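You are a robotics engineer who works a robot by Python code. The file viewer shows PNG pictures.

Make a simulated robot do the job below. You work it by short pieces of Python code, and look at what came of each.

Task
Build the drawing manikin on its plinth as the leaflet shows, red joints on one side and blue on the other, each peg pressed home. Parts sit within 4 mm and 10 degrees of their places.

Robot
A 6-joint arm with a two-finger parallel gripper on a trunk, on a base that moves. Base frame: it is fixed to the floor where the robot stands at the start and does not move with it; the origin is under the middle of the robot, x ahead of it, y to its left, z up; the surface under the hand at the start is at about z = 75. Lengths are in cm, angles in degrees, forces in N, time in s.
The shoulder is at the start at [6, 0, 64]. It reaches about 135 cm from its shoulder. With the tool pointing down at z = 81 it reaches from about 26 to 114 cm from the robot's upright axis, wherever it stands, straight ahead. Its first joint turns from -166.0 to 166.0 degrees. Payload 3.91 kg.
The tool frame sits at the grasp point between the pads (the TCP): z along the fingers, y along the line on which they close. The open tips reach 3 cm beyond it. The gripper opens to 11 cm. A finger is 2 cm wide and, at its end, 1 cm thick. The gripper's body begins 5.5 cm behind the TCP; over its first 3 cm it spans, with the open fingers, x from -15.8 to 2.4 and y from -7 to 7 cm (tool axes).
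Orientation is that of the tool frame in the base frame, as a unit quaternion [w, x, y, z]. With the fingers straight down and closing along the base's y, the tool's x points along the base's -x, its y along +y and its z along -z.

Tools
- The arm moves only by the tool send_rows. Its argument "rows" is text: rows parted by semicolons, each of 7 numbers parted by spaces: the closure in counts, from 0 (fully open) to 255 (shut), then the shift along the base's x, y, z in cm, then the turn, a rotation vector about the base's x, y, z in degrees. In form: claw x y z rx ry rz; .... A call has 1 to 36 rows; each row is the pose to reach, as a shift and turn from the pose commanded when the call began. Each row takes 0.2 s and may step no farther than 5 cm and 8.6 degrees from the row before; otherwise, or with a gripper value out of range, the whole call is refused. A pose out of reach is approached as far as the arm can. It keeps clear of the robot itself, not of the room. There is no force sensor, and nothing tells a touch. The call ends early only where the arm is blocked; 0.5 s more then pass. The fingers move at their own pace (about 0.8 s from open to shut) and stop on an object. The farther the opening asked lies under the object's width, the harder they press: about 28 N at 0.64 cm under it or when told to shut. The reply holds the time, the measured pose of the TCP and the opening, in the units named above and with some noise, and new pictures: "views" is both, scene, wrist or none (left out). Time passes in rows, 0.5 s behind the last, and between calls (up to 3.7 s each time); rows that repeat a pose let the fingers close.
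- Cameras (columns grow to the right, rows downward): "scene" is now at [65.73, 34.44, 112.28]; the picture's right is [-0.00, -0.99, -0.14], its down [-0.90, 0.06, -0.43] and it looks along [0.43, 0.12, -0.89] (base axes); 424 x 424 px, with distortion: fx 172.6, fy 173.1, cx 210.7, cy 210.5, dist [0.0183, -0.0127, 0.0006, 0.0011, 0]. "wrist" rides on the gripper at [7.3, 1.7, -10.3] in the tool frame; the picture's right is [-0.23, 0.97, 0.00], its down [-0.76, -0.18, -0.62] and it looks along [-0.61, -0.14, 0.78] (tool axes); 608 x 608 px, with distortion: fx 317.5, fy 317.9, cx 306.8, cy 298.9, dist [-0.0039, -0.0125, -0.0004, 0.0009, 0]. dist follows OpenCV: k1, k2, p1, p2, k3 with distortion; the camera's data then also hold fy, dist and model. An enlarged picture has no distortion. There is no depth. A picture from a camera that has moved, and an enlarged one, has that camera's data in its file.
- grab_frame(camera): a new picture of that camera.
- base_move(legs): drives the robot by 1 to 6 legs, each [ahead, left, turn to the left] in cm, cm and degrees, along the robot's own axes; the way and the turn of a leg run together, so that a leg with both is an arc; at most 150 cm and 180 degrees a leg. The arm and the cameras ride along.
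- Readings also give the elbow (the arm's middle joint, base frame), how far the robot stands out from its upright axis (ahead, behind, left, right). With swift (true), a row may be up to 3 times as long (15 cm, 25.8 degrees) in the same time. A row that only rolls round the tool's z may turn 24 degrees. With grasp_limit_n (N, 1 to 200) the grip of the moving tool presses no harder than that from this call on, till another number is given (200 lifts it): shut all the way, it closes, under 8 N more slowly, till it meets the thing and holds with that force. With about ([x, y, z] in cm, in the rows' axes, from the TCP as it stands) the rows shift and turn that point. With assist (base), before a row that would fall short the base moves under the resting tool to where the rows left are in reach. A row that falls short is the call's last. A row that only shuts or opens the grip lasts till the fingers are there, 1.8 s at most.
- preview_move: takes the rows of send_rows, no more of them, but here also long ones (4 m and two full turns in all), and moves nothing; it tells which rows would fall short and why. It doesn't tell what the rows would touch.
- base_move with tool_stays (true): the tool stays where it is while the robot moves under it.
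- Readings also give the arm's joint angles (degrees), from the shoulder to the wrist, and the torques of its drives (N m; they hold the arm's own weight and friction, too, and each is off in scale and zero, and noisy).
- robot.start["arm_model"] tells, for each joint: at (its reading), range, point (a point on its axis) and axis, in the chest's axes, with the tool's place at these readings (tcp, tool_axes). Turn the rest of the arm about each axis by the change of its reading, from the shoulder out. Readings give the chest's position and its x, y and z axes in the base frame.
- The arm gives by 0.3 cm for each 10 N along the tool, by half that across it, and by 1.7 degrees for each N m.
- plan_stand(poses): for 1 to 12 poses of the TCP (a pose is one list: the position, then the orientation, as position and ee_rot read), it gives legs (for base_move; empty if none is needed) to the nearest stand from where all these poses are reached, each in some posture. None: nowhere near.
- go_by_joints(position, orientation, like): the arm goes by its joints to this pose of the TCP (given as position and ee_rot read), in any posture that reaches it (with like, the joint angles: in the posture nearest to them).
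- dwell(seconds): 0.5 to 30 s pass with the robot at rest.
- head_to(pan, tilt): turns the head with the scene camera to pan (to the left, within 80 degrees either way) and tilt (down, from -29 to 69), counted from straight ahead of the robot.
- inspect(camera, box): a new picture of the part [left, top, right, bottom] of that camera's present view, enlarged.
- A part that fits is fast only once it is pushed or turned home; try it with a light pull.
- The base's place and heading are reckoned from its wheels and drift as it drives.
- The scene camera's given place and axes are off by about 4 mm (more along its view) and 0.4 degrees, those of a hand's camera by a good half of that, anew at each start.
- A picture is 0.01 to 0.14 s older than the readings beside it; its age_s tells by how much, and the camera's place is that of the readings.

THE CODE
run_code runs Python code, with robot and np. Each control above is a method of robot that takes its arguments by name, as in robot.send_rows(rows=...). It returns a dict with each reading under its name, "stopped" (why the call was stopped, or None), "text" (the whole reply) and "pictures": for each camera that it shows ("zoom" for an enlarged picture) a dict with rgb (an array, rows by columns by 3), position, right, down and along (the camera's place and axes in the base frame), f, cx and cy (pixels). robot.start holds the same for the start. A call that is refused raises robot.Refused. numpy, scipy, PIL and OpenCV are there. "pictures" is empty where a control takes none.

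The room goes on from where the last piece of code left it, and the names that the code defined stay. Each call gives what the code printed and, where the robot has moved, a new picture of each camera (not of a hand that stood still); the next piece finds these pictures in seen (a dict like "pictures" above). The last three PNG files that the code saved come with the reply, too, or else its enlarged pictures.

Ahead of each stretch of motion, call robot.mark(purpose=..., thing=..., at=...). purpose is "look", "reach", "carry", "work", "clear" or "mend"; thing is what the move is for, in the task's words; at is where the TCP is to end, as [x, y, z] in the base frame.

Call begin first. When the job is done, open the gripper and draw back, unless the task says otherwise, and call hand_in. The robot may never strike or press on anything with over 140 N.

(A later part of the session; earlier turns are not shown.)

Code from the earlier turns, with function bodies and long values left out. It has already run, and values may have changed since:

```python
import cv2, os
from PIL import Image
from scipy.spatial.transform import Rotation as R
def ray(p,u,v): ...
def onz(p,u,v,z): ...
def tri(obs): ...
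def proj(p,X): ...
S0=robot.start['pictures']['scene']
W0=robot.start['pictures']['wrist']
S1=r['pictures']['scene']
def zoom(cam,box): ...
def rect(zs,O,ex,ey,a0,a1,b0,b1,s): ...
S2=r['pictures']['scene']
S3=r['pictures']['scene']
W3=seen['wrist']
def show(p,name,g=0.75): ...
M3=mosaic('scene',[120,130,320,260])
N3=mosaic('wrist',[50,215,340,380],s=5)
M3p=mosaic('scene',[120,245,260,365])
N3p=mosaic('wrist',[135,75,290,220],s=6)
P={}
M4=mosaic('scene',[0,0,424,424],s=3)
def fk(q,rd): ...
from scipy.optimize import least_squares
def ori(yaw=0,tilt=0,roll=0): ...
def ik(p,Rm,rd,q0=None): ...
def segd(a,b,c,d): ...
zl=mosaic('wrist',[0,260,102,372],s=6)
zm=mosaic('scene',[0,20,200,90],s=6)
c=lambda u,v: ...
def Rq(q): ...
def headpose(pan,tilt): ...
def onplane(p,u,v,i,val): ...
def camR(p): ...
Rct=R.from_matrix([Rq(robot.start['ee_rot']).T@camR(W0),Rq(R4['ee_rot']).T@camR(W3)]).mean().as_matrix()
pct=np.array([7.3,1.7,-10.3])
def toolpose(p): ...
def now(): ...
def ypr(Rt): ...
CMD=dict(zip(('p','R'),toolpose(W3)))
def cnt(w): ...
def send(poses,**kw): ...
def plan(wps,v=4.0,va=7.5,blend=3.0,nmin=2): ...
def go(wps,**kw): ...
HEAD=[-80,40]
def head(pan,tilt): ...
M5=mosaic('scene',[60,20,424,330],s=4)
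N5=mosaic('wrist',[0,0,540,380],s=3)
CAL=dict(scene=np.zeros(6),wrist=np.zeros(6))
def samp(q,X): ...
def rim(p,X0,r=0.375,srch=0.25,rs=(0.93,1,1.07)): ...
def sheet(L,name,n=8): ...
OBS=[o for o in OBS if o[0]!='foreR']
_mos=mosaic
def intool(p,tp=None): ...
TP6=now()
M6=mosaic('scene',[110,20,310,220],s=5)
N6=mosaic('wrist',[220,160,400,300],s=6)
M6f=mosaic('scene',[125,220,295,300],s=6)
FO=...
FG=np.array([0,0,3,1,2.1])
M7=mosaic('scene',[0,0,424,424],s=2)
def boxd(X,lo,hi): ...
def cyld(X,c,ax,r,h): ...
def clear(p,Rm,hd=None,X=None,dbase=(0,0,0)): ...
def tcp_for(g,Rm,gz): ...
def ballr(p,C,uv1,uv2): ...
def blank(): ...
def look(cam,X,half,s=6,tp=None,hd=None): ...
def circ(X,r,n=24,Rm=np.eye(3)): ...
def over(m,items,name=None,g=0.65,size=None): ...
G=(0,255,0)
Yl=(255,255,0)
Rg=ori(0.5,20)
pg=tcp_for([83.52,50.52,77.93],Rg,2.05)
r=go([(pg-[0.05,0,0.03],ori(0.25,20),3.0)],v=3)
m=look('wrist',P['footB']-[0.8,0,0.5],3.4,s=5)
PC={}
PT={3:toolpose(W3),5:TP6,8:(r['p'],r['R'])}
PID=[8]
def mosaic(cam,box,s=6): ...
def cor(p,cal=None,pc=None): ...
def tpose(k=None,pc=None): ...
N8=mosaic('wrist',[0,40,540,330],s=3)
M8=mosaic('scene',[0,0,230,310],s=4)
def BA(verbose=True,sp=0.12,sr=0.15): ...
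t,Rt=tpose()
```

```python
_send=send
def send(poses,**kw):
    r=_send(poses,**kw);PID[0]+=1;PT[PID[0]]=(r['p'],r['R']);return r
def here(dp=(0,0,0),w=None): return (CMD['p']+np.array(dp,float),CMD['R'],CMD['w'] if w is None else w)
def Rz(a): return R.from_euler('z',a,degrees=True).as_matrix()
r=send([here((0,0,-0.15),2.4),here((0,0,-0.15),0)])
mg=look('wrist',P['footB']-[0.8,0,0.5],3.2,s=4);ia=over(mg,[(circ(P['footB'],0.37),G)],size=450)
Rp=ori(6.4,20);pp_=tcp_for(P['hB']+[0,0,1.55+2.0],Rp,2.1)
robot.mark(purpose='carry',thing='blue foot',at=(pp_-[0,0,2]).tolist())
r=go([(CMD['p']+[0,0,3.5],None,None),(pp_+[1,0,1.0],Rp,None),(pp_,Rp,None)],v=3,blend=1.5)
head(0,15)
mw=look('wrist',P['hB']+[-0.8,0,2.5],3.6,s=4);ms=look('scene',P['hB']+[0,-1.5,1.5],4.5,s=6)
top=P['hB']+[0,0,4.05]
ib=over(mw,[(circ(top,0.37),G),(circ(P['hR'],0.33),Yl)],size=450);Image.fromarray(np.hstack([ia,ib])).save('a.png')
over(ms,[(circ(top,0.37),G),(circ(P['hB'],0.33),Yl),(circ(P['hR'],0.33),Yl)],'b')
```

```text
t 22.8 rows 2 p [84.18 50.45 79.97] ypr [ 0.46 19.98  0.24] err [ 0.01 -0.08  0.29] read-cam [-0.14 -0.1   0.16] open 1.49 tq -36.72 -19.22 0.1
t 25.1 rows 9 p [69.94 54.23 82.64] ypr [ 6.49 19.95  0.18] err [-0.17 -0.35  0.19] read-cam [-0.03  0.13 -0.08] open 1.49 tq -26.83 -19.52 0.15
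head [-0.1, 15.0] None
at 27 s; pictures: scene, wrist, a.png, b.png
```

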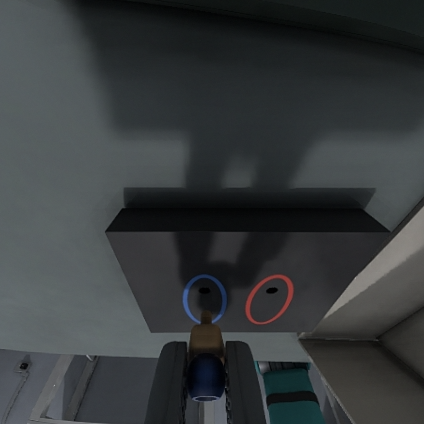

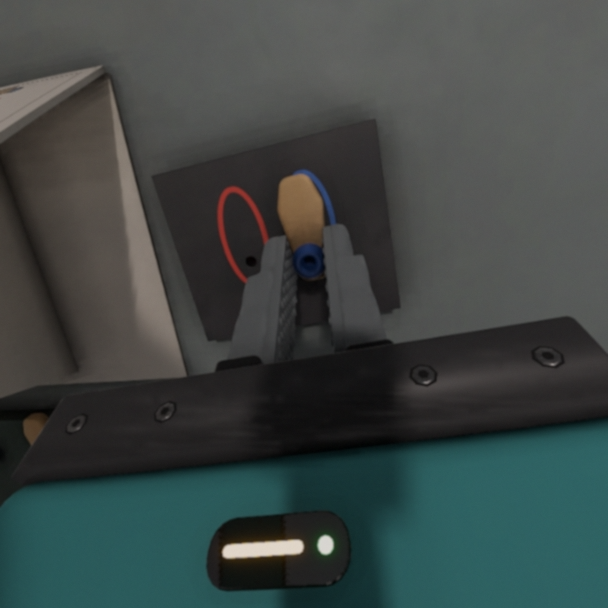

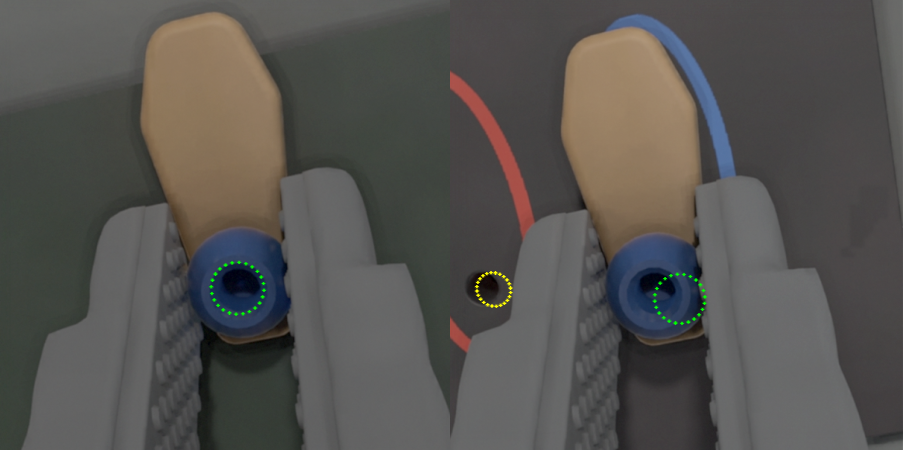

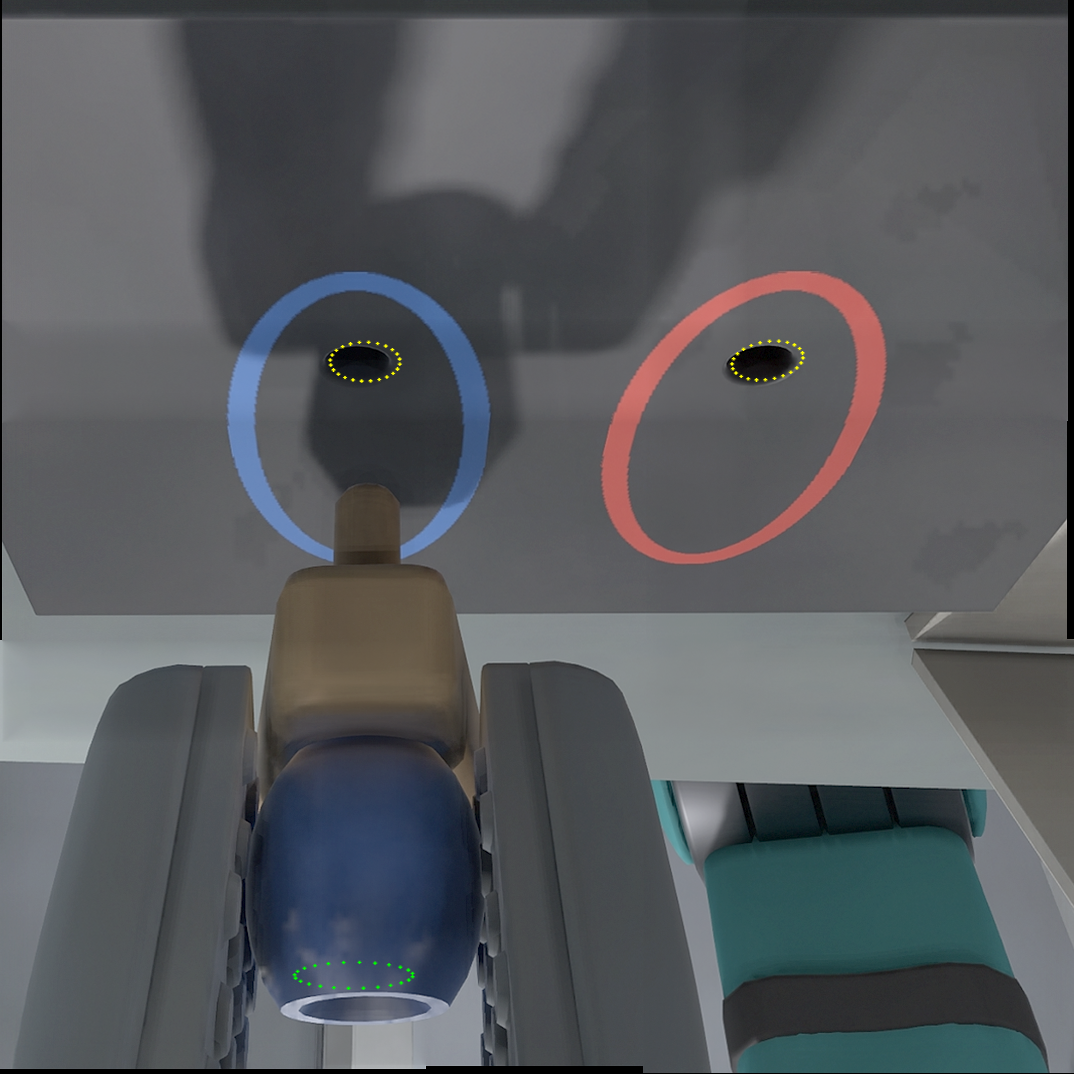

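```python
def solve_pose(obs,sp=0.15,sr=0.15,k=None):
    """obs: (world point, picture, pixel); sets this pose's correction"""
    k=PID[0] if k is None else k
    def f(e,raw=False):
        res=[]
        for X,p,uv in obs:
            q=cor(p,None,{k:e});d=np.linalg.norm(X-q['position']);res.append((proj(q,X)[0]-uv)/q['f']*d/(1 if raw else 0.008+0.0006*d))
        return np.array(res) if raw else np.r_[np.ravel(res),e/np.array([sp]*3+[sr]*3)]
    s=least_squares(f,np.zeros(6),loss='soft_l1',f_scale=2);PC[k]=s.x
    print('pose corr',s.x,'res',np.linalg.norm(f(s.x,True),axis=1));return s.x
def rimlook(cam,X,r=0.36,srch=0.3,half=1.2,**kw):
    m=look(cam,X,half);uv,rr,vis,Xf=rim(m,X,r,srch,**kw);return m,uv,rr,vis
L=[];ob=[]
for cam,n in (('scene','hB'),('scene','hR'),('wrist','hR')):
    m,uv,rr,vis=rimlook(cam,P[n]);L.append(vis);ob.append((P[n],m,uv));print(cam,n,rr)
Wc=dict(seen['wrist']);Wc.update(cam='wrist',pid=PID[0]);Sc=dict(seen['scene']);Sc.update(cam='scene',pid=PID[0])
ob+=[(P['cNL'],Wc,(375.3,119.5)),(P['cNR'],Wc,(152.7,175.7)),(P['cFL'],Wc,(399.5,307)),(P['cNL'],ms,(36,614)),(P['cNR'],ms,(993,610)),(P['cFL'],Sc,(106,232))]
solve_pose(ob)
top=tri([(cor(ms),365,1007.5),(cor(mw),(657-450)*mw['rgb'].shape[0]/450,290*mw['rgb'].shape[0]/450)]);print('top',top)
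m,uv,rr,vis=rimlook('wrist',top[0]);L.append(vis);top=tri([(cor(ms),365,1007.5),(cor(m),*uv)]);print('top',top,rr)
t,Rt=tpose();print('tool',t,ypr(Rt),'top in tool',Rt.T@(top[0]-t),'true-cmd',t-CMD['p'])
q=cor(ms)
for uv in [(367,484),(335,540),(400,540),(367,563)]: print(onplane(q,*uv,0,top[0][0]))
print('hole',P['hB'])
sheet(L,'a')
```

```text
scene hB 0.2983230110254629
scene hR 0.3225621650845059
wrist hR 0.32422620108014344
pose corr [ 0.02 -0.07 -0.03  0.12 -0.13 -0.04] res [0.04 0.03 0.27 0.26 0.19 0.24 0.05 0.01 0.04]
top (array([69.23, 54.24, 81.06]), [0.11, 0.11])
top (array([69.22, 54.19, 81.07]), [0.15, 0.15]) 0.33400892820369166
tool [69.97 54.17 82.61] [ 6.49 19.8   0.29] top in tool [0.17 0.1  1.7 ] true-cmd [-0.14 -0.41  0.16]
[69.22 54.38 77.9 ]
[69.22 54.64 78.37]
[69.22 54.1  78.34]
[69.22 54.37 78.53]
hole [69.4  54.5  76.93]
at 27 s; pictures: a.png
```

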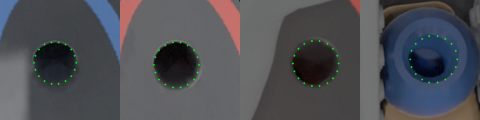

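```python
prs=[(S0,W0),(S1,W0),(S2,W0),(M3,N3),(M4,zl),(M5,N5),(M6,N6),(M7,N6),(M8,N8),(ms,mw)]
A=[];B=[]
for s_,w_ in prs:
    t,T=toolpose(w_);c_=T.T@(np.array(s_['position'])-t);ax=T.T@camR(s_)
    pan=np.degrees(np.arctan2(ax[1,2],ax[2,2]));ti=np.degrees(np.arcsin(ax[0,2]))
    print(round(pan,2),round(ti,2),c_,'roll',np.degrees(ax[0,0]).round(2));A.append(np.c_[np.eye(3),ax]);B.append(c_)
s2=np.linalg.lstsq(np.vstack(A),np.hstack(B),rcond=None)[0];print(s2);print((np.vstack(A)@s2-np.hstack(B)).reshape(-1,3))
print(toolpose(mw)[0],ypr(toolpose(mw)[1]),PT[PID[0]][0],toolpose(N8)[0],PT[8][0],toolpose(mg)[0])
PC.pop(PID[0])
for X,p,uv in ob:
    q=cor(p);print(p['cam'],onz(q,*uv,X[2])-X)
blank()
```

```text
8.01 -25.87 [-14.74   0.9   -5.89] roll -0.0
-24.98 -7.91 [-12.26  -3.75  -5.02] roll 0.01
34.89 -20.0 [-14.     4.34  -6.56] roll 0.0
-25.01 -10.07 [-12.53  -3.71  -5.29] roll 0.01
-79.78 39.9 [ -4.54  -8.56 -11.51] roll 0.1
-0.02 9.87 [-9.29 -0.16 -3.57] roll 0.05
0.0 29.86 [-6.01 -0.15 -3.84] roll 0.05
-79.95 49.91 [ -3.02  -7.83 -11.65] roll 0.12
-80.04 20.15 [ -7.55  -9.26 -11.46] roll 0.13
-0.01 14.96 [-8.56  0.07 -3.5 ] roll 0.0
[ -8.45  -0.03 -13.     0.06  -2.51   9.17]
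[[ 0.03  0.02 -0.01]
 [ 0.06 -0.02 -0.08]
 [ 0.05  0.03 -0.04]
 [ 0.01 -0.    0.05]
 [ 0.04  0.02 -0.02]
 [-0.06  0.07  0.04]
 [-0.05  0.07  0.05]
 [-0.03  0.08 -0.05]
 [-0.1  -0.11  0.04]
 [ 0.05 -0.15  0.01]]
[69.96 54.23 82.65] [ 6.49 19.93  0.19] [69.94 54.23 82.64] [84.16 50.31 80.  ] [84.16 50.31 80.  ] [84.18 50.45 79.97]
scene [-0.04  0.07  0.  ]
scene [-0.07  0.05  0.  ]
wrist [-0.05 -0.22  0.  ]
wrist [-0.07 -0.17  0.  ]
wrist [-0.06 -0.15  0.  ]
wrist [-0.04 -0.17  0.  ]
scene [-0.15  0.11  0.  ]
scene [-0.2  -0.07  0.  ]
scene [-0.06  0.1   0.  ]
at 27 s; pictures: x.png
```

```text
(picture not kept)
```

```python
A=[];B=[];gid=[0,0,0,1,1,2,2,2,3,4]
for (s_,w_),g_ in zip(prs,gid):
    t,T=toolpose(w_);c_=T.T@(np.array(s_['position'])-t);ax=T.T@camR(s_);E=np.zeros((3,15));E[:,3*g_:3*g_+3]=np.eye(3);A.append(np.c_[ax,E]);B.append(c_)
s2=np.linalg.lstsq(np.vstack(A),np.hstack(B),rcond=None)[0];print(s2[:3],s2[3:].reshape(-1,3),np.abs(np.vstack(A)@s2-np.hstack(B)).max())
sol=np.r_[s2[3:].reshape(-1,3).mean(0),s2[:3]]
PIV=np.zeros(3)
def cor(p,cal=None,pc=None):
    cal=cal or CAL;c=cal[p['cam']];k=p.get('pid',PID[0]);t,T=PT[k]
    if p['cam']=='wrist': cp,cx=pct,Rct
    else:
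        if 'hp' not in p:
            ax=T.T@camR(p);p['hp']=headpose(np.degrees(np.arctan2(ax[2,0],-ax[1,0])),np.degrees(np.arcsin(ax[0,2])))
        cp,cx=p['hp'];cp=cp+cal.get('piv',0)
    pos=cp+cx@c[:3];Rn=cx@R.from_rotvec(np.radians(c[3:])).as_matrix()
    e=(PC if pc is None else pc).get(k)
    if e is not None: t=t+e[:3];T=R.from_rotvec(np.radians(e[3:])).as_matrix()@T
    Rn=T@Rn;q=dict(p);q.update(position=t+T@pos,right=Rn[:,0],down=Rn[:,1],along=Rn[:,2]);return q
CAL['piv']=np.zeros(3)
for (X,p,uv),n in zip(ob,['hB','hR','hR','cNL','cNR','cFL','cNL','cNR','cFL']): OBS.append([n,p,np.array(uv,float)])
OBS+=[['held1',ms,np.array([365,1007.5])],['held1',m,np.array(uv_:=rim(m,top[0],0.36,0.3)[0])]]
def BA(verbose=True,sp=0.12,sr=0.12):
    names=sorted({o[0] for o in OBS if sum(k[0]==o[0] for k in OBS)>1});ob=[o for o in OBS if o[0] in names]
    for n in names:
        if n not in P: P[n]=tri([(cor(o[1]),*o[2]) for o in ob if o[0]==n])[0]
    pics={id(o[1]):o[1] for o in ob};idx={n:i for i,n in enumerate(names)};ids=sorted({p['pid'] for p in pics.values()});n0=20+6*len(ids)
    grp={k:[i for i,o in enumerate(ob) if id(o[1])==k] for k in pics};UV=np.array([o[2] for o in ob]);IX=np.array([idx[o[0]] for o in ob])
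    def f(x,raw=False):
        cal=dict(scene=x[:6],wrist=x[6:12],piv=x[17:20]);g=x[12:17];E=x[20:n0].reshape(-1,6);pc=dict(zip(ids,E));X=x[n0:].reshape(-1,3);res=np.zeros((len(ob)+len(FO),2))
        for k,p in pics.items():
            q=cor(p,cal,pc);I=grp[k];d=np.linalg.norm(X[IX[I]]-q['position'],axis=1)[:,None];res[I]=(proj(q,X[IX[I]])-UV[I])/q['f']*d/(1 if raw else (0.008+0.0005*d))
        for j,(p,tp,sg,uv) in enumerate(FO):
            tp=PT[p['pid']];q=cor(p,cal,{});Y=tp[0]+tp[1]@(g[:3]+[sg[0]*g[3],sg[1]*g[4],0]);d=np.linalg.norm(Y-q['position']);res[len(ob)+j]=(proj(q,Y)[0]-uv)/q['f']*d/(1 if raw else 0.03)
        if raw: return res
        return np.r_[np.ravel(res),x[:3]/[.4,.4,.6],x[3:6]/.4,x[6:9]/.25,x[9:12]/.25,(g[:3]-[0,0,3])/0.03,x[17:20]/0.1,np.ravel(E/np.array([sp]*3+[sr]*3))]
    s=least_squares(f,np.r_[CAL['scene'],CAL['wrist'],FG,CAL['piv'],np.ravel([PC.get(k,np.zeros(6)) for k in ids]),np.ravel([P[n] for n in names])],loss='soft_l1',f_scale=2)
    CAL.update(scene=s.x[:6],wrist=s.x[6:12],piv=s.x[17:20]);FG[:]=s.x[12:17];PC.update(dict(zip(ids,s.x[20:n0].reshape(-1,6))))
    for n in names: P[n]=s.x[n0:].reshape(-1,3)[idx[n]]
    res=f(s.x,True)
    print('rms cm',np.sqrt((res**2).mean()).round(3),'cal',s.x[:12],'piv',CAL['piv'],'finger',FG,np.linalg.norm(res[len(ob):],axis=1))
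    for k in ids: print(' pose',k,PC[k])
    if verbose:
        for n in names: print(n,P[n],[round(float(np.linalg.norm(e)),2) for o,e in zip(ob,res) if o[0]==n])
BA()
t,Rt=tpose();print('tool',t,ypr(Rt),'top in tool',Rt.T@(P['held1']-t),'true-cmd',t-CMD['p'])
q=cor(ms)
for uv in [(367,484),(335,540),(400,540),(367,563)]: print(onplane(q,*uv,0,P['held1'][0]))
blank()
```

```text
[ 0.01 -2.52  9.12] [[ -8.5   -0.08 -12.9 ]
 [ -8.45  -0.09 -13.02]
 [ -8.37  -0.14 -13.  ]
 [ -8.32   0.03 -13.08]
 [ -8.47   0.08 -12.96]] 0.02870286885964468
rms cm 0.019 cal [ 0.12  0.12  0.83 -0.16  0.41  0.12 -0.19 -0.16  0.22  0.04  0.39  0.09] piv [-0.06  0.03  0.04] finger [ 0.   -0.    2.99  0.97  2.08] [0.   0.02 0.01 0.   0.02 0.01 0.01]
 pose 3 [ 0.01 -0.04  0.04 -0.08 -0.01  0.03]
 pose 5 [-0.02 -0.13 -0.   -0.05 -0.05  0.  ]
 pose 8 [-0.01  0.05  0.01  0.07  0.1  -0.03]
 pose 10 [ 0.02  0.12 -0.04  0.02 -0.03  0.01]
cFL [73.25 58.96 76.9 ] [0.01, 0.03, 0.02, 0.01, 0.03, 0.02, 0.01]
cFR [74.59 47.1  76.92] [0.03, 0.04, 0.03, 0.08, 0.02, 0.02]
cNL [63.39 57.89 76.95] [0.02, 0.0, 0.02, 0.01, 0.01]
cNR [64.69 45.99 76.92] [0.02, 0.04, 0.03, 0.07, 0.02]
chest [97.08 40.89 82.26] [0.01, 0.01]
footB [83.43 50.37 78.35] [0.02, 0.02, 0.02, 0.01, 0.02, 0.01]
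footR [83.56 32.3  78.32] [0.04, 0.02, 0.02, 0.0, 0.02]
foreB [89.44 56.44 80.7 ] [0.01, 0.02, 0.0]
foreR [89.57 32.31 80.68] [0.0, 0.1, 0.03]
hB [69.35 54.45 76.92] [0.0, 0.03, 0.03, 0.01, 0.01]
hR [69.78 50.66 76.93] [0.0, 0.0, 0.01, 0.01, 0.02, 0.01, 0.03]
held1 [69.24 54.27 81.06] [0.01, 0.04]
kneeB [83.6  26.23 77.79] [0.06, 0.03, 0.02, 0.02]
kneeR [83.4  56.4  77.81] [0.05, 0.03, 0.01, 0.02, 0.01, 0.01]
neck [83.51 38.29 77.88] [0.03, 0.02, 0.0, 0.01]
pelvis [97.1  28.54 80.49] [0.0, 0.0]
shB [96.98 45.26 82.  ] [0.0, 0.0]
shR [96.93 36.79 82.08] [0.0, 0.0]
shinB [97.05 50.42 82.62] [0.01, 0.01]
shinR [89.64 20.26 82.61] [0.03, 0.01, 0.01]
stand [78.11 44.11 75.21] [0.01, 0.02, 0.02, 0.02, 0.02, 0.04]
thighB [97.06 56.44 82.75] [0.01, 0.02]
thighR [97.11 20.4  82.88] [0.0, 0.01]
trayFL [101.32  59.96  76.39] [0.0, 0.01]
trayFR [101.65  16.8   76.13] [0.01, 0.05]
trayNL [80.41 59.88 76.31] [0.04, 0.09, 0.01, 0.04, 0.0, 0.02]
uarmB [89.6  26.34 82.12] [0.07, 0.01, 0.02, 0.0]
uarmR [89.5  44.36 82.09] [0.01, 0.02, 0.0]
waist [89.46 50.4  78.42] [0.03, 0.02, 0.01, 0.03, 0.01]
tool [69.97 54.35 82.6 ] [ 6.51 19.91  0.2 ] top in tool [0.16 0.   1.69] true-cmd [-0.14 -0.23  0.15]
[69.24 54.32 77.95]
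[69.24 54.58 78.4 ]
[69.24 54.04 78.38]
[69.24 54.31 78.57]
at 27 s; pictures: x.png
```

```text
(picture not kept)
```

```python
HELD=Rt.T@(P['held1']-t)
def plinth_reg(names=(('scene','hB'),('scene','hR'),('wrist','hR')),extra=()):
    L=[];ob=[]
    for cam,n in names:
        m,uv,rr,vis=rimlook(cam,P[n],r=0.32);L.append(vis);ob.append((P[n],m,uv))
    solve_pose(ob+list(extra));return L
r=send([here((0.08,0.12,-0.3)),here((0.11,0.16,-0.7))])
L=plinth_reg()
t,Rt=tpose();top=t+Rt@HELD;print('top',top,'off',P['hB']-top,'true-cmd',t-CMD['p'])
ms=look('scene',P['hB']+[0,0,0.8],1.8,s=6)
over(ms,[(circ(top-[0,0,2.85],0.27),G),(circ(P['hB'],0.33),Yl)],'b',g=0.5);sheet(L,'a')
```

```text
t 27.8 rows 2 p [70.09 54.59 81.93] ypr [ 6.54 19.94  0.27] err [-0.13 -0.15  0.18] read-cam [ 0.04 -0.12 -0.  ] open 1.49 tq -27.51 -19.55 0.12
pose corr [ 0.04 -0.05  0.02  0.   -0.    0.01] res [0.   0.01 0.01]
top [69.41 54.47 80.42] off [-0.06 -0.02 -3.5 ] true-cmd [-0.09 -0.19  0.2 ]
at 28 s; pictures: scene, wrist, b.png, a.png
```

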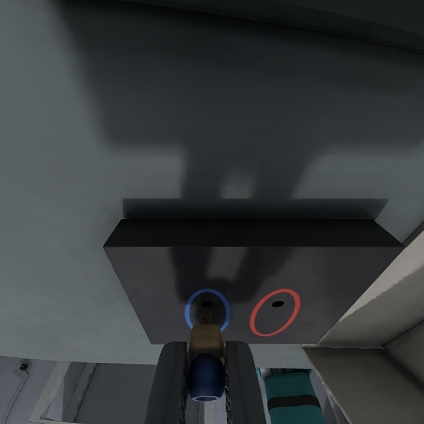

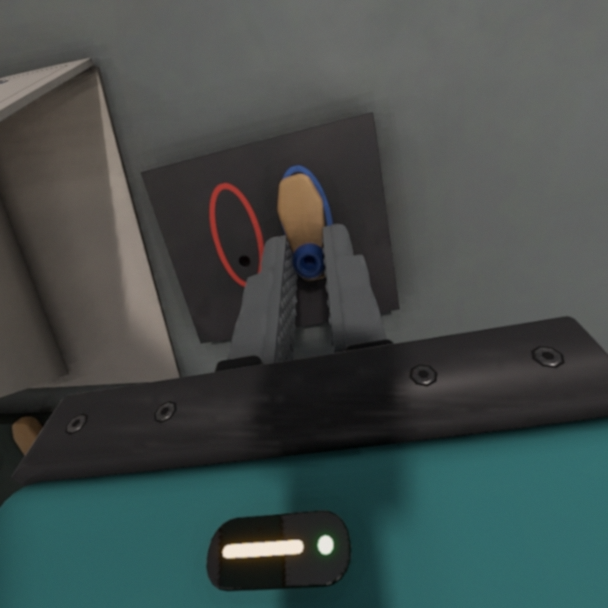

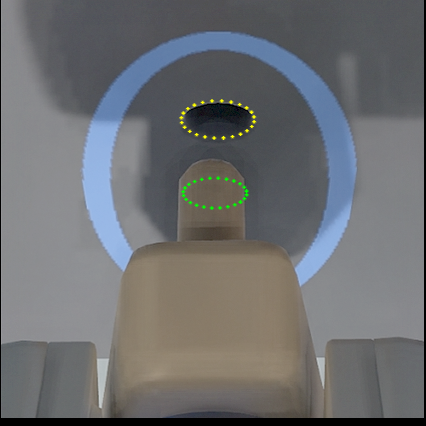

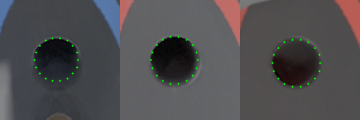

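```python
robot.mark(purpose='work',thing='blue foot',at=(t-[0,0,1.45]).tolist())
r=send([here((-0.05,-0.03,-z)) for z in (0.4,0.8,1.2,1.6,1.95)])
def state(n_top,name='b',regn=(('scene','hR'),('wrist','hR'))):
    L=plinth_reg(regn);t,Rt=tpose();top=t+Rt@HELD;print('top',top,'want',n_top,'true-cmd',t-CMD['p'])
    ms=look('scene',n_top-[0,0,1.0],2.2,s=5);mw=look('wrist',n_top-[0.8,0,0.5],3.4,s=4)
    Image.fromarray(np.hstack([over(ms,[(circ(top,0.36),G),(circ(n_top,0.5),Yl)],g=0.5,size=480),over(mw,[(circ(top,0.36),G),(circ(n_top,0.5),Yl)],size=480)])).save(name+'.png')
state(P['hB']+[0,0,2.05])
```

```text
t 28.9 rows 5 p [70.12 54.46 80.62] ypr [ 6.46 20.2   0.16] err [-0.05 -0.25  0.82] read-cam [-0.11 -0.02  0.02] open 1.48 tq -17.03 -13.83 -2.11
pose corr [-0.08  0.06 -0.01  0.    0.01 -0.01] res [0. 0.]
top [69.3  54.45 79.08] want [69.35 54.45 78.97] true-cmd [-0.14 -0.19  0.81]
at 29 s; pictures: scene, wrist, b.png
```

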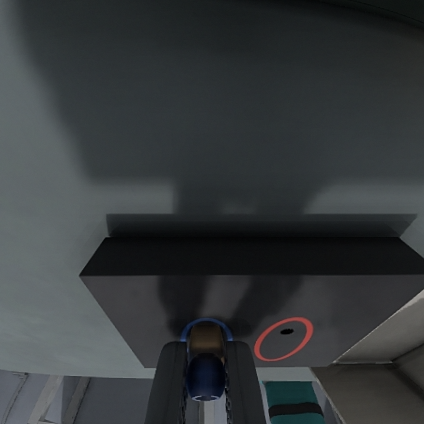

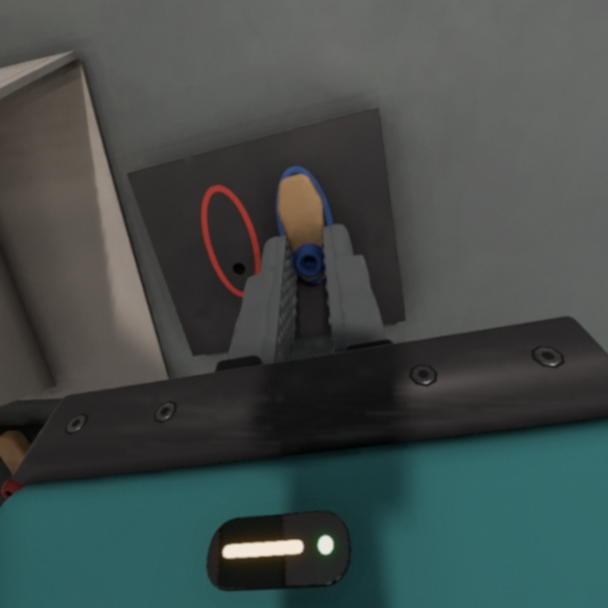

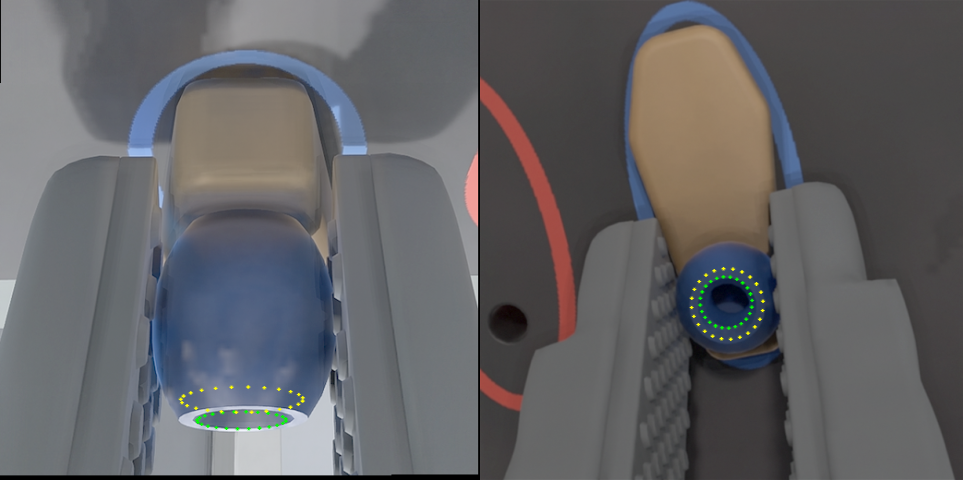

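```python
r=send([here((0,0,0.5)),here((0,0,0.9))])
state(P['hB']+[0,0,2.05])
```

```text
t 29.5 rows 2 p [70.06 54.46 80.65] ypr [ 6.43 20.14 -0.05] err [-0.11 -0.24 -0.05] read-cam [-0.05 -0.01  0.  ] open 1.48 tq -28.65 -21.08 0.23
pose corr [-0.04  0.06 -0.04  0.01  0.   -0.  ] res [0. 0.]
top [69.29 54.44 79.08] want [69.35 54.45 78.97] true-cmd [-0.15 -0.18 -0.09]
at 30 s; pictures: scene, wrist, b.png
```

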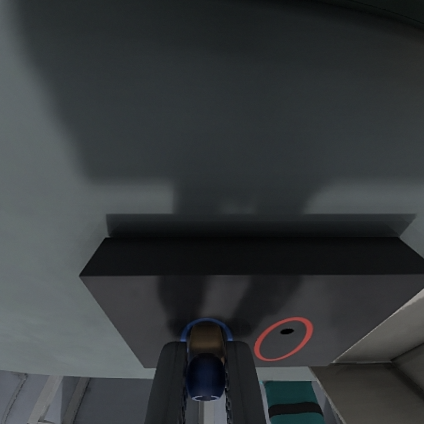

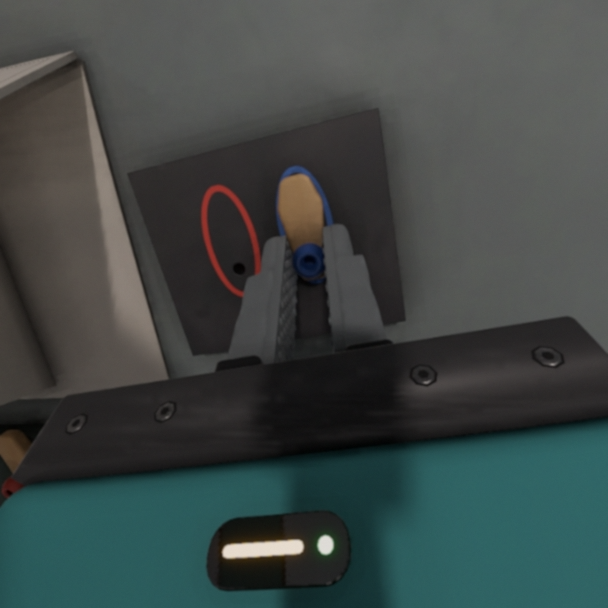

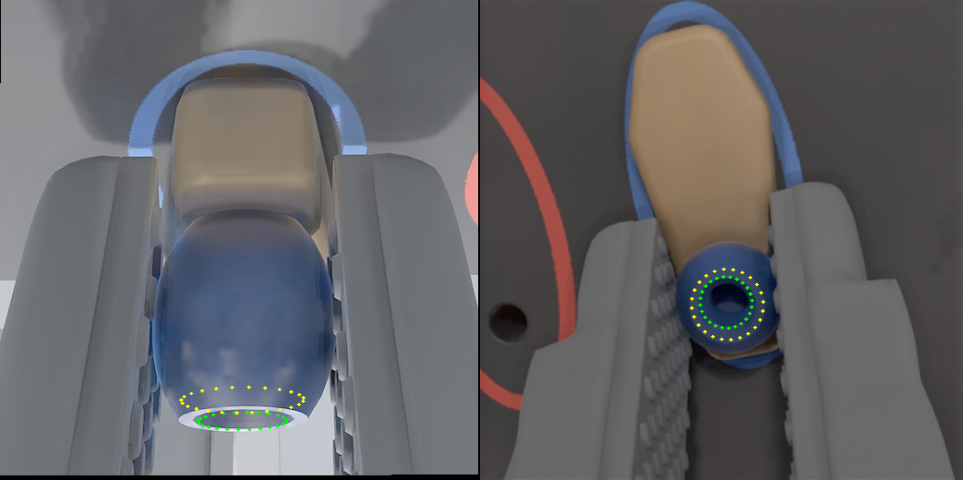

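```python
r=send([here((0,0,0.25))])
state(P['hB']+[0,0,2.05])
```

```text
t 30.2 rows 1 p [70.06 54.52 81.08] ypr [ 6.55 20.   -0.01] err [-0.11 -0.19  0.14] read-cam [-0.08 -0.15  0.06] open 1.48 tq -27.53 -19.89 0.28
pose corr [-0.04 -0.02  0.05 -0.01  0.   -0.  ] res [0.02 0.04]
top [69.29 54.42 79.61] want [69.35 54.45 78.97] true-cmd [-0.16 -0.21  0.19]
at 30 s; pictures: scene, wrist, b.png
```

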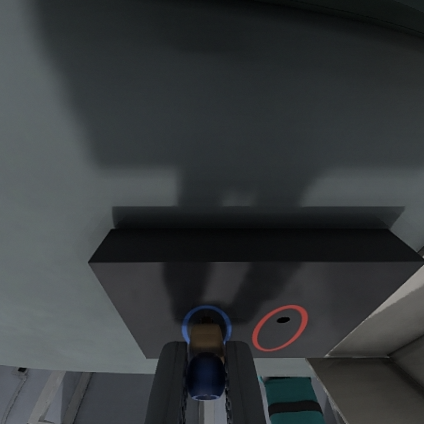

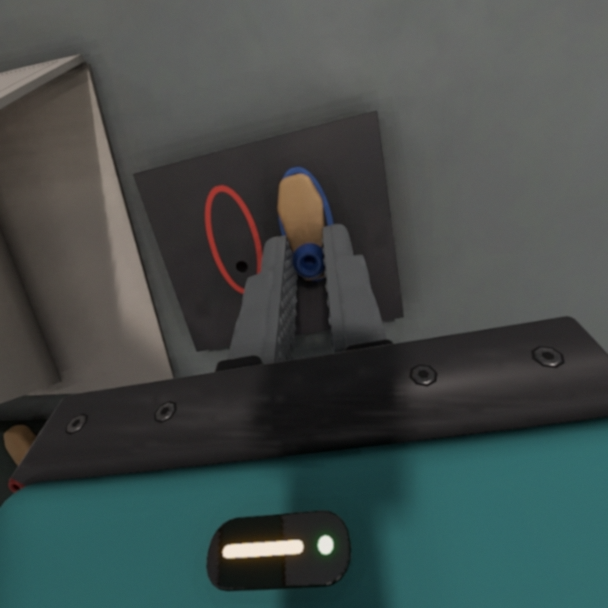

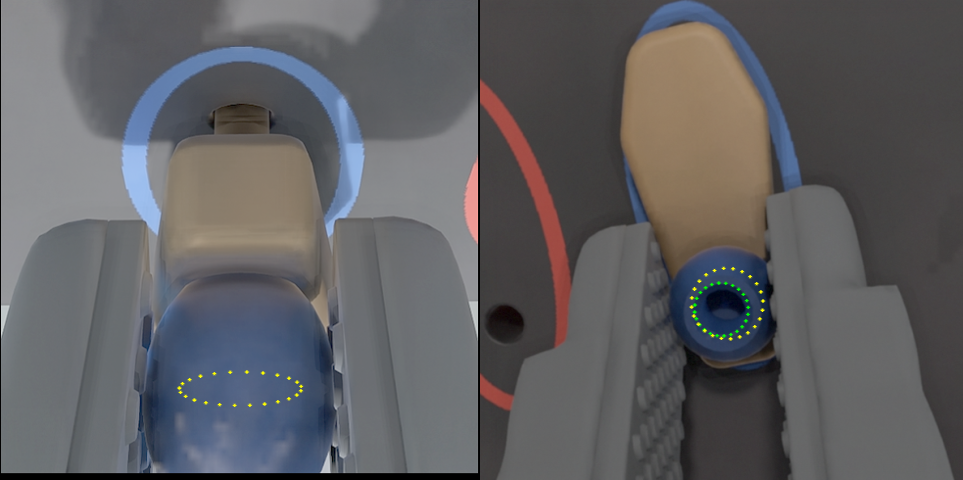

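```python
robot.mark(purpose='mend',thing='blue foot',at=[70.0,54.5,80.5])
r=send([here((0.02,0.01,z)) for z in (0.7,0.7,0.2,-0.3,-0.7,-1.1,-1.4,-1.65,-1.65)])
state(P['hB']+[0,0,2.05])
```

```text
t 32.1 rows 9 p [70.23 54.43 80.5 ] ypr [ 6.51 20.67  0.12] err [ 0.04 -0.28  1.2 ] read-cam [-0.04  0.08  0.03] open 1.53 tq -12.54 -9.78 -3.04
pose corr [-0.08  0.1  -0.01  0.01  0.   -0.01] res [0. 0.]
top [69.4  54.46 78.97] want [69.35 54.45 78.97] true-cmd [-0.04 -0.18  1.19]
at 32 s; pictures: scene, wrist, b.png
```

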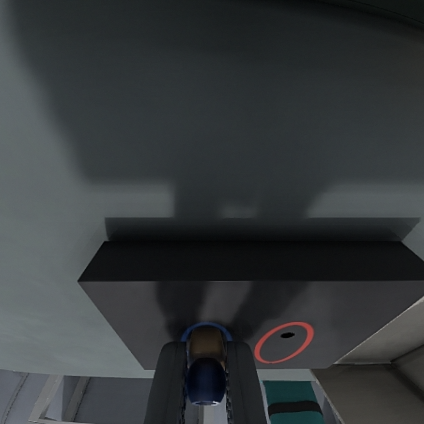

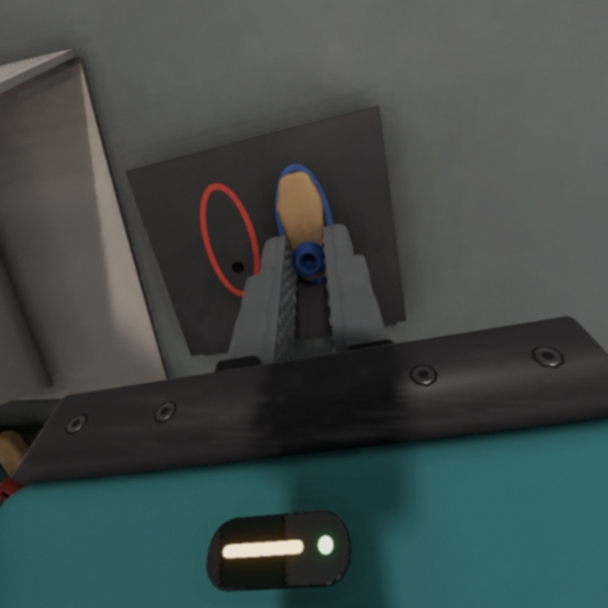

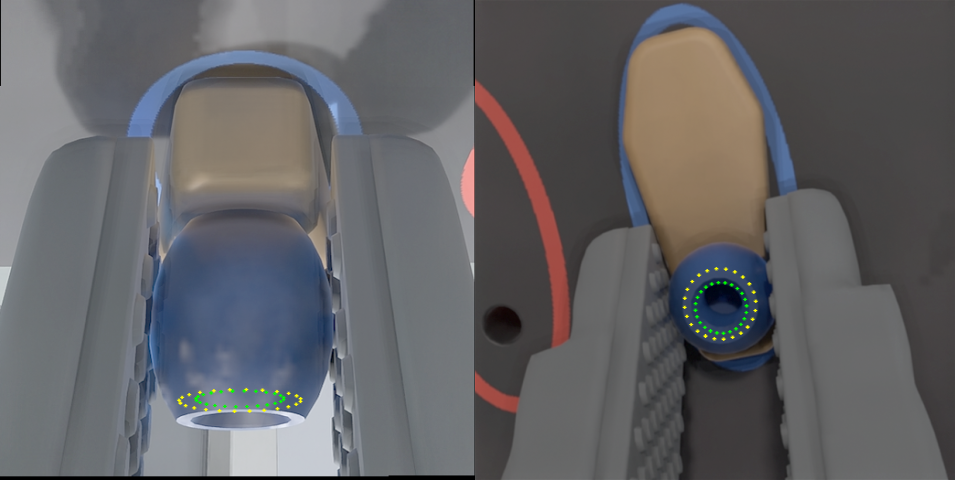

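```python
robot.mark(purpose='work',thing='blue foot',at=[70.1,54.5,80.5])
r=send([here((0,0,0.7)),here((0,0,1.2))])
state(P['hB']+[0,0,2.15])
```

```text
t 32.8 rows 2 p [70.13 54.5  80.44] ypr [ 6.58 20.06  0.  ] err [-0.06 -0.21 -0.06] read-cam [0.05 0.02 0.13] open 1.54 tq -28.05 -20.29 0.2
pose corr [-0.01  0.04  0.09 -0.    0.   -0.  ] res [0.01 0.01]
top [69.39 54.46 79.  ] want [69.35 54.45 79.07] true-cmd [-0.07 -0.18  0.03]
at 33 s; pictures: scene, wrist, b.png
```

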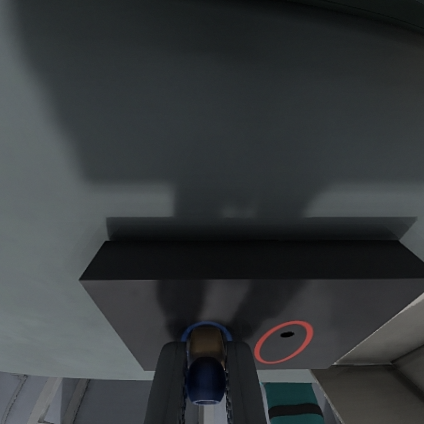

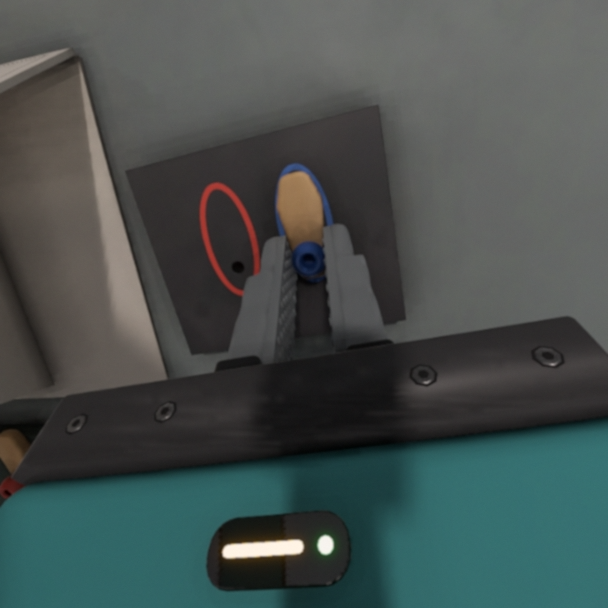

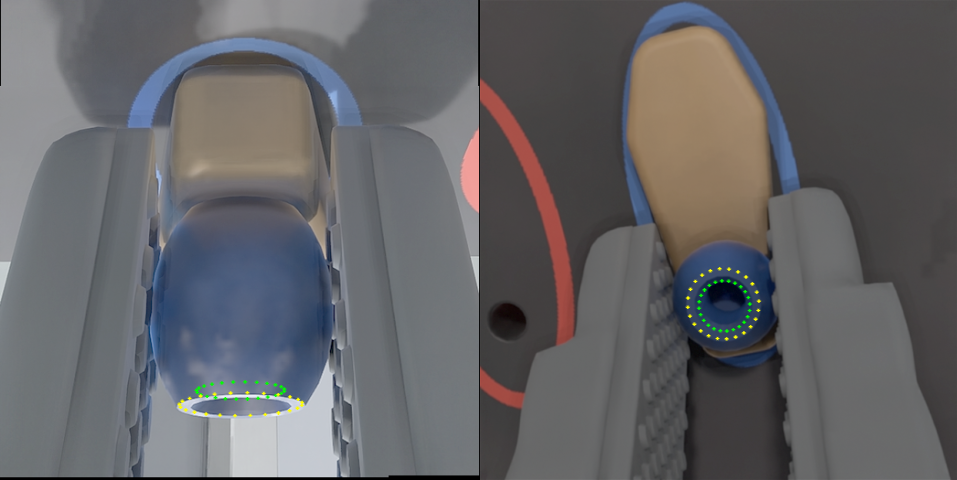

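```python
TZ=76.22
# tray parts: name -> (x,y,top z,radius)
TRAY={n:[*P[n],rr] for n,rr in dict(footR=1,foreB=.9,foreR=.9,kneeB=1,kneeR=1,neck=.8,pelvis=3,chest=3.4,shB=1,shR=1,shinB=1.1,shinR=1.1,thighB=1.45,thighR=1.45,uarmB=1,uarmR=1,waist=1.5).items()}
TRAY.update(handR=[83.47,44.33,80.3,.8],handB=[83.66,20.25,80.3,.8],head=[89.53,38.33,81,1.7])
FIG={'footB':[69.35,54.45,79.07,0.8]}
def obst(skip=()):
    X=[]
    for n,(x,y,z,rr) in list(TRAY.items())+list(FIG.items()):
        if n in skip: continue
        for zz in np.arange(z,max(z-6.5,76.2),-0.8): X+=list(circ([x,y,zz],rr,10))
    return np.array(X)
def check(poses,hd=None,skip=(),step=1):
    out={};O_=obst(skip)
    for i,(p,Rm,w) in list(enumerate(poses))[::-1][::step]:
        c_,q=clear(p,Rm,hd)
        Y=(O_-p)@Rm;hp,hx=headpose(*(hd or HEAD))
        c_['head/parts']=round(float(boxd((Y-hp)@hx,[-3.4,-1.7,-8],[3.4,4.5,-0.3]).min()),1)
        Ya=Y.copy();Ya[:,1]=np.abs(Ya[:,1]);w=max(w,1.0)
        c_['finger/parts']=round(float(min(boxd(Ya,[-1,w/2,0],[1,w/2+1.1,3]).min(),boxd(Ya,[-1.1,w/2,-5.5],[1.1,w/2+1.6,0]).min(),boxd(Ya,[-2.4,0,-8.5],[2.4,7,-5.5]).min())),1)
        c_['j5 room']=115-abs(q[5]);c_['j6 room']=172-abs(q[6])
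        for k,v in c_.items():
            if k not in out or v<out[k][0]: out[k]=(v,i)
    print('min clear (value,row):',out);return min(v[0] for v in out.values())
robot.mark(purpose='clear',thing='blue foot',at=[70.5,54.5,84])
head(80,15)
Rg=ori(0.5,25);CB=P['footR']-[0,0,0.51];pg=tcp_for(CB,Rg,2.1);OFF=np.array([0.0,-0.16,0.18])
print(pg)
c0=CMD['p'].copy()
rows=[here((0,0,-0.1),2.2),here((0,0,-0.1),3.0)]
sv=dict(CMD);CMD.update(p=rows[-1][0],w=3.0)
rows+=plan([(c0+[0.5,0,5],None,None),([84.6,52,87.5],ori(0.5,25),None),([84.6,32.5,87.5],None,None),(pg-OFF,Rg,3.0)],v=4,blend=3.5);CMD.update(sv)
print(len(rows));check(rows[3:],skip=('footR','footB'));blank()
```

```text
head [80.0, 15.0] None
[84.45 32.31 79.72]
16
min clear (value,row): {'fore': (1.9, 12), 'wrist': (4.0, 0), 'hand': (4.5, 0), 'cam': (4.5, 9), 'head': (15.4, 0), 'head/parts': (0.4, 12), 'finger/parts': (1.4, 12), 'j5 room': (21, 9), 'j6 room': (155, 0)}
at 35 s; pictures: scene, wrist, x.png
```

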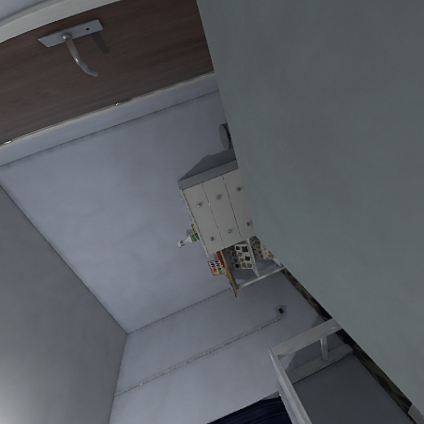

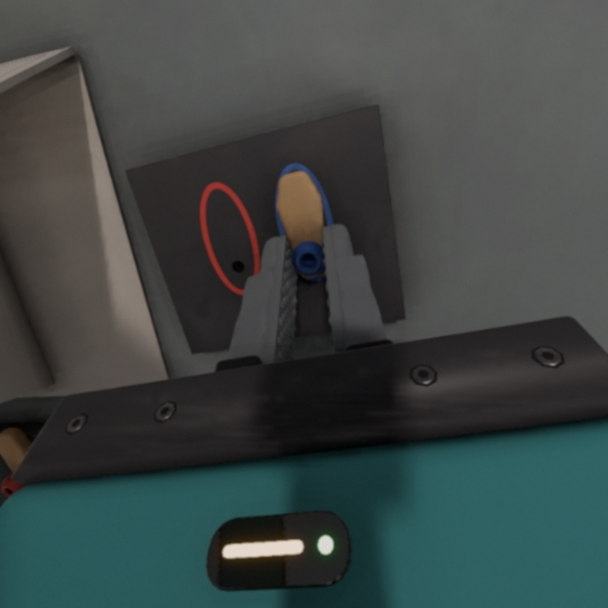

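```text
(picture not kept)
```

```python
head(80,35)
if check(rows[3:],skip=('footR','footB'))>1.0:
    robot.mark(purpose='reach',thing='red foot',at=pg.tolist())
    r=send(rows)
    def tray_reg(names,sp=0.15):
        L=[];ob=[]
        for n in names:
            cam,n=n if isinstance(n,tuple) else ('wrist',n)
            m,uv,rr,vis=rimlook(cam,P[n],r=0.36,srch=0.3);L.append(vis);ob.append((P[n],m,uv))
        solve_pose(ob);t,Rt=tpose();print('true',t,'true-cmd',t-CMD['p']);return L
    L=tray_reg(['footR','neck','kneeB'])
    t,Rt=tpose();print('ball in tool',Rt.T@(CB-t));sheet(L,'a')
```

```text
head [80.0, 35.1] None
min clear (value,row): {'fore': (1.9, 12), 'wrist': (4.0, 0), 'hand': (4.5, 0), 'cam': (4.5, 9), 'head': (14.2, 12), 'head/parts': (1.0, 12), 'finger/parts': (1.4, 12), 'j5 room': (21, 9), 'j6 room': (155, 0)}
at 36 s; pictures: scene, wrist
```

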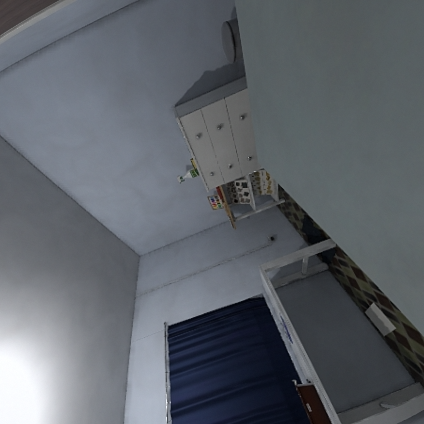

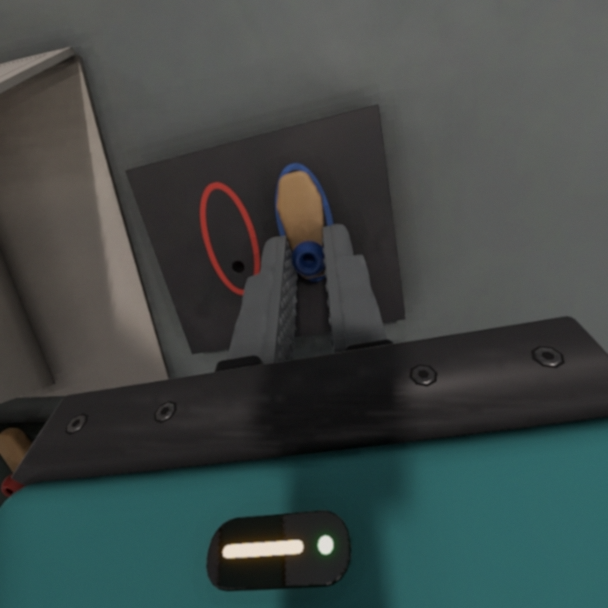

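```python
def tray_reg(names,sp=0.15):
    L=[];ob=[]
    for n in names:
        cam,n=n if isinstance(n,tuple) else ('wrist',n)
        m,uv,rr,vis=rimlook(cam,P[n],r=0.36,srch=0.3);L.append(vis);ob.append((P[n],m,uv))
    solve_pose(ob);t,Rt=tpose();print('true',t,'true-cmd',t-CMD['p']);return L
robot.mark(purpose='reach',thing='red foot',at=pg.tolist())
r=send(rows)
L=tray_reg(['footR','neck','kneeB'])
t,Rt=tpose();print('ball in tool',Rt.T@(CB-t));sheet(L,'a')
```

```text
t 39.8 rows 16 p [84.35 32.21 79.99] ypr [ 0.35 24.75 -0.07] err [-0.1  -0.26  0.46] read-cam [ 0.01 -0.05 -0.05] open 2.99 tq -37.38 -19.01 0.31
pose corr [ 0.05 -0.15 -0.27 -0.12  0.01 -0.01] res [0.07 0.02 0.02]
true [84.4  32.06 79.73] true-cmd [-0.05 -0.41  0.19]
ball in tool [-0.04  0.25  2.09]
at 40 s; pictures: scene, wrist, a.png
```

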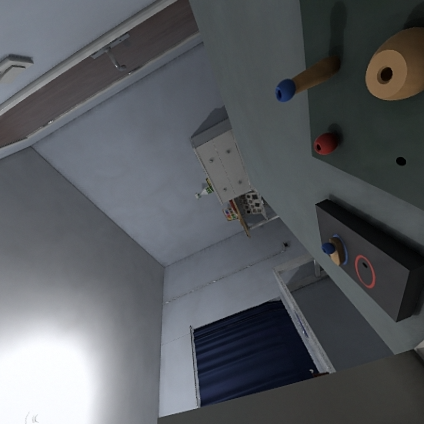

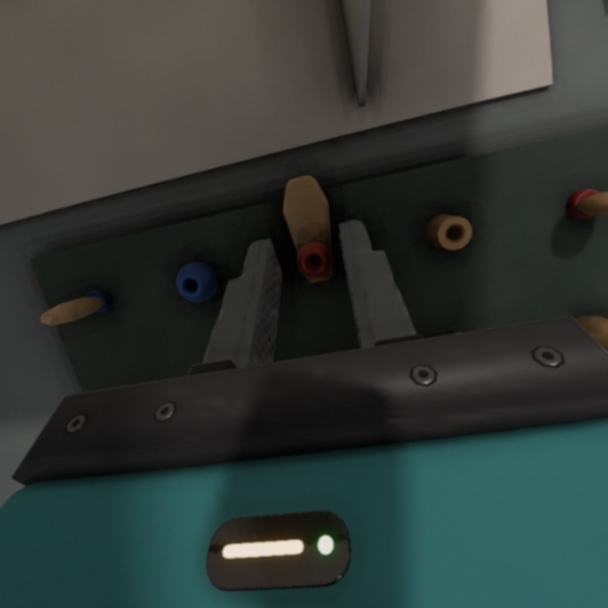

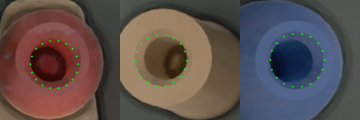

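```python
def direct(n,r=0.36):
    m,uv,rr,vis=rimlook('wrist',P[n],r=r,srch=0.3);return onz(cor(m),*uv,P[n][2])
X=direct('footR');print(X-P['footR']);dy=(Rt.T@(X-t))[1];print(dy)
d=Rt[:,1]*dy;HELD=Rt.T@(X-t-d)
r=send([here(d,2.3),here(d,0)])
TRAY.pop('footR')
Rp=ori(6.6,25);pp_=P['hR']+[0,0,2.15+1.7]-Rp@HELD-[-0.1,-0.2,0.18]
rows=plan([(CMD['p']+[0,0,7],None,None),([84.2,52,86.5],None,None),(pp_+[1.0,0.5,2.5],Rp,None),(pp_,Rp,None)],v=4,blend=3.0)
if check(rows)>0.8:
    robot.mark(purpose='carry',thing='red foot',at=(pp_-[0,0,1.7]).tolist())
    r=send(rows);head(0,15)
    L=plinth_reg((('scene','hR'),))
    t,Rt=tpose();top=t+Rt@HELD
    ms=look('scene',P['hR']+[0,1.5,1.5],4.0,s=5);over(ms,[(circ(top,0.36),G),(circ(P['hR'],0.33),Yl),(circ(FIG['footB'][:3],0.36),Yl)],'b',g=0.55)
```

```text
[-0.05 -0.05  0.  ]
0.20443699309528116
t 40.4 rows 2 p [84.31 32.52 79.95] ypr [ 0.32 24.87 -0.22] err [-0.13 -0.15  0.42] read-cam [ 0.06 -0.08  0.03] open 1.51 tq -36.06 -17.48 0.15
min clear (value,row): {'fore': (2.0, 12), 'wrist': (2.1, 12), 'hand': (2.9, 11), 'cam': (4.3, 4), 'head': (13.9, 12), 'head/parts': (2.8, 0), 'finger/parts': (1.2, 12), 'j5 room': (22, 7), 'j6 room': (157, 8)}
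t 43.4 rows 13 p [70.67 50.66 82.22] ypr [ 6.49 25.07  0.29] err [-0.1  -0.31  0.22] read-cam [-0.05 -0.03 -0.01] open 1.5 tq -28.03 -19.96 0.28
head [0.0, 15.1] None
pose corr [-0.05  0.04  0.1   0.    0.01 -0.  ] res [0.]
at 45 s; pictures: scene, wrist, b.png
```

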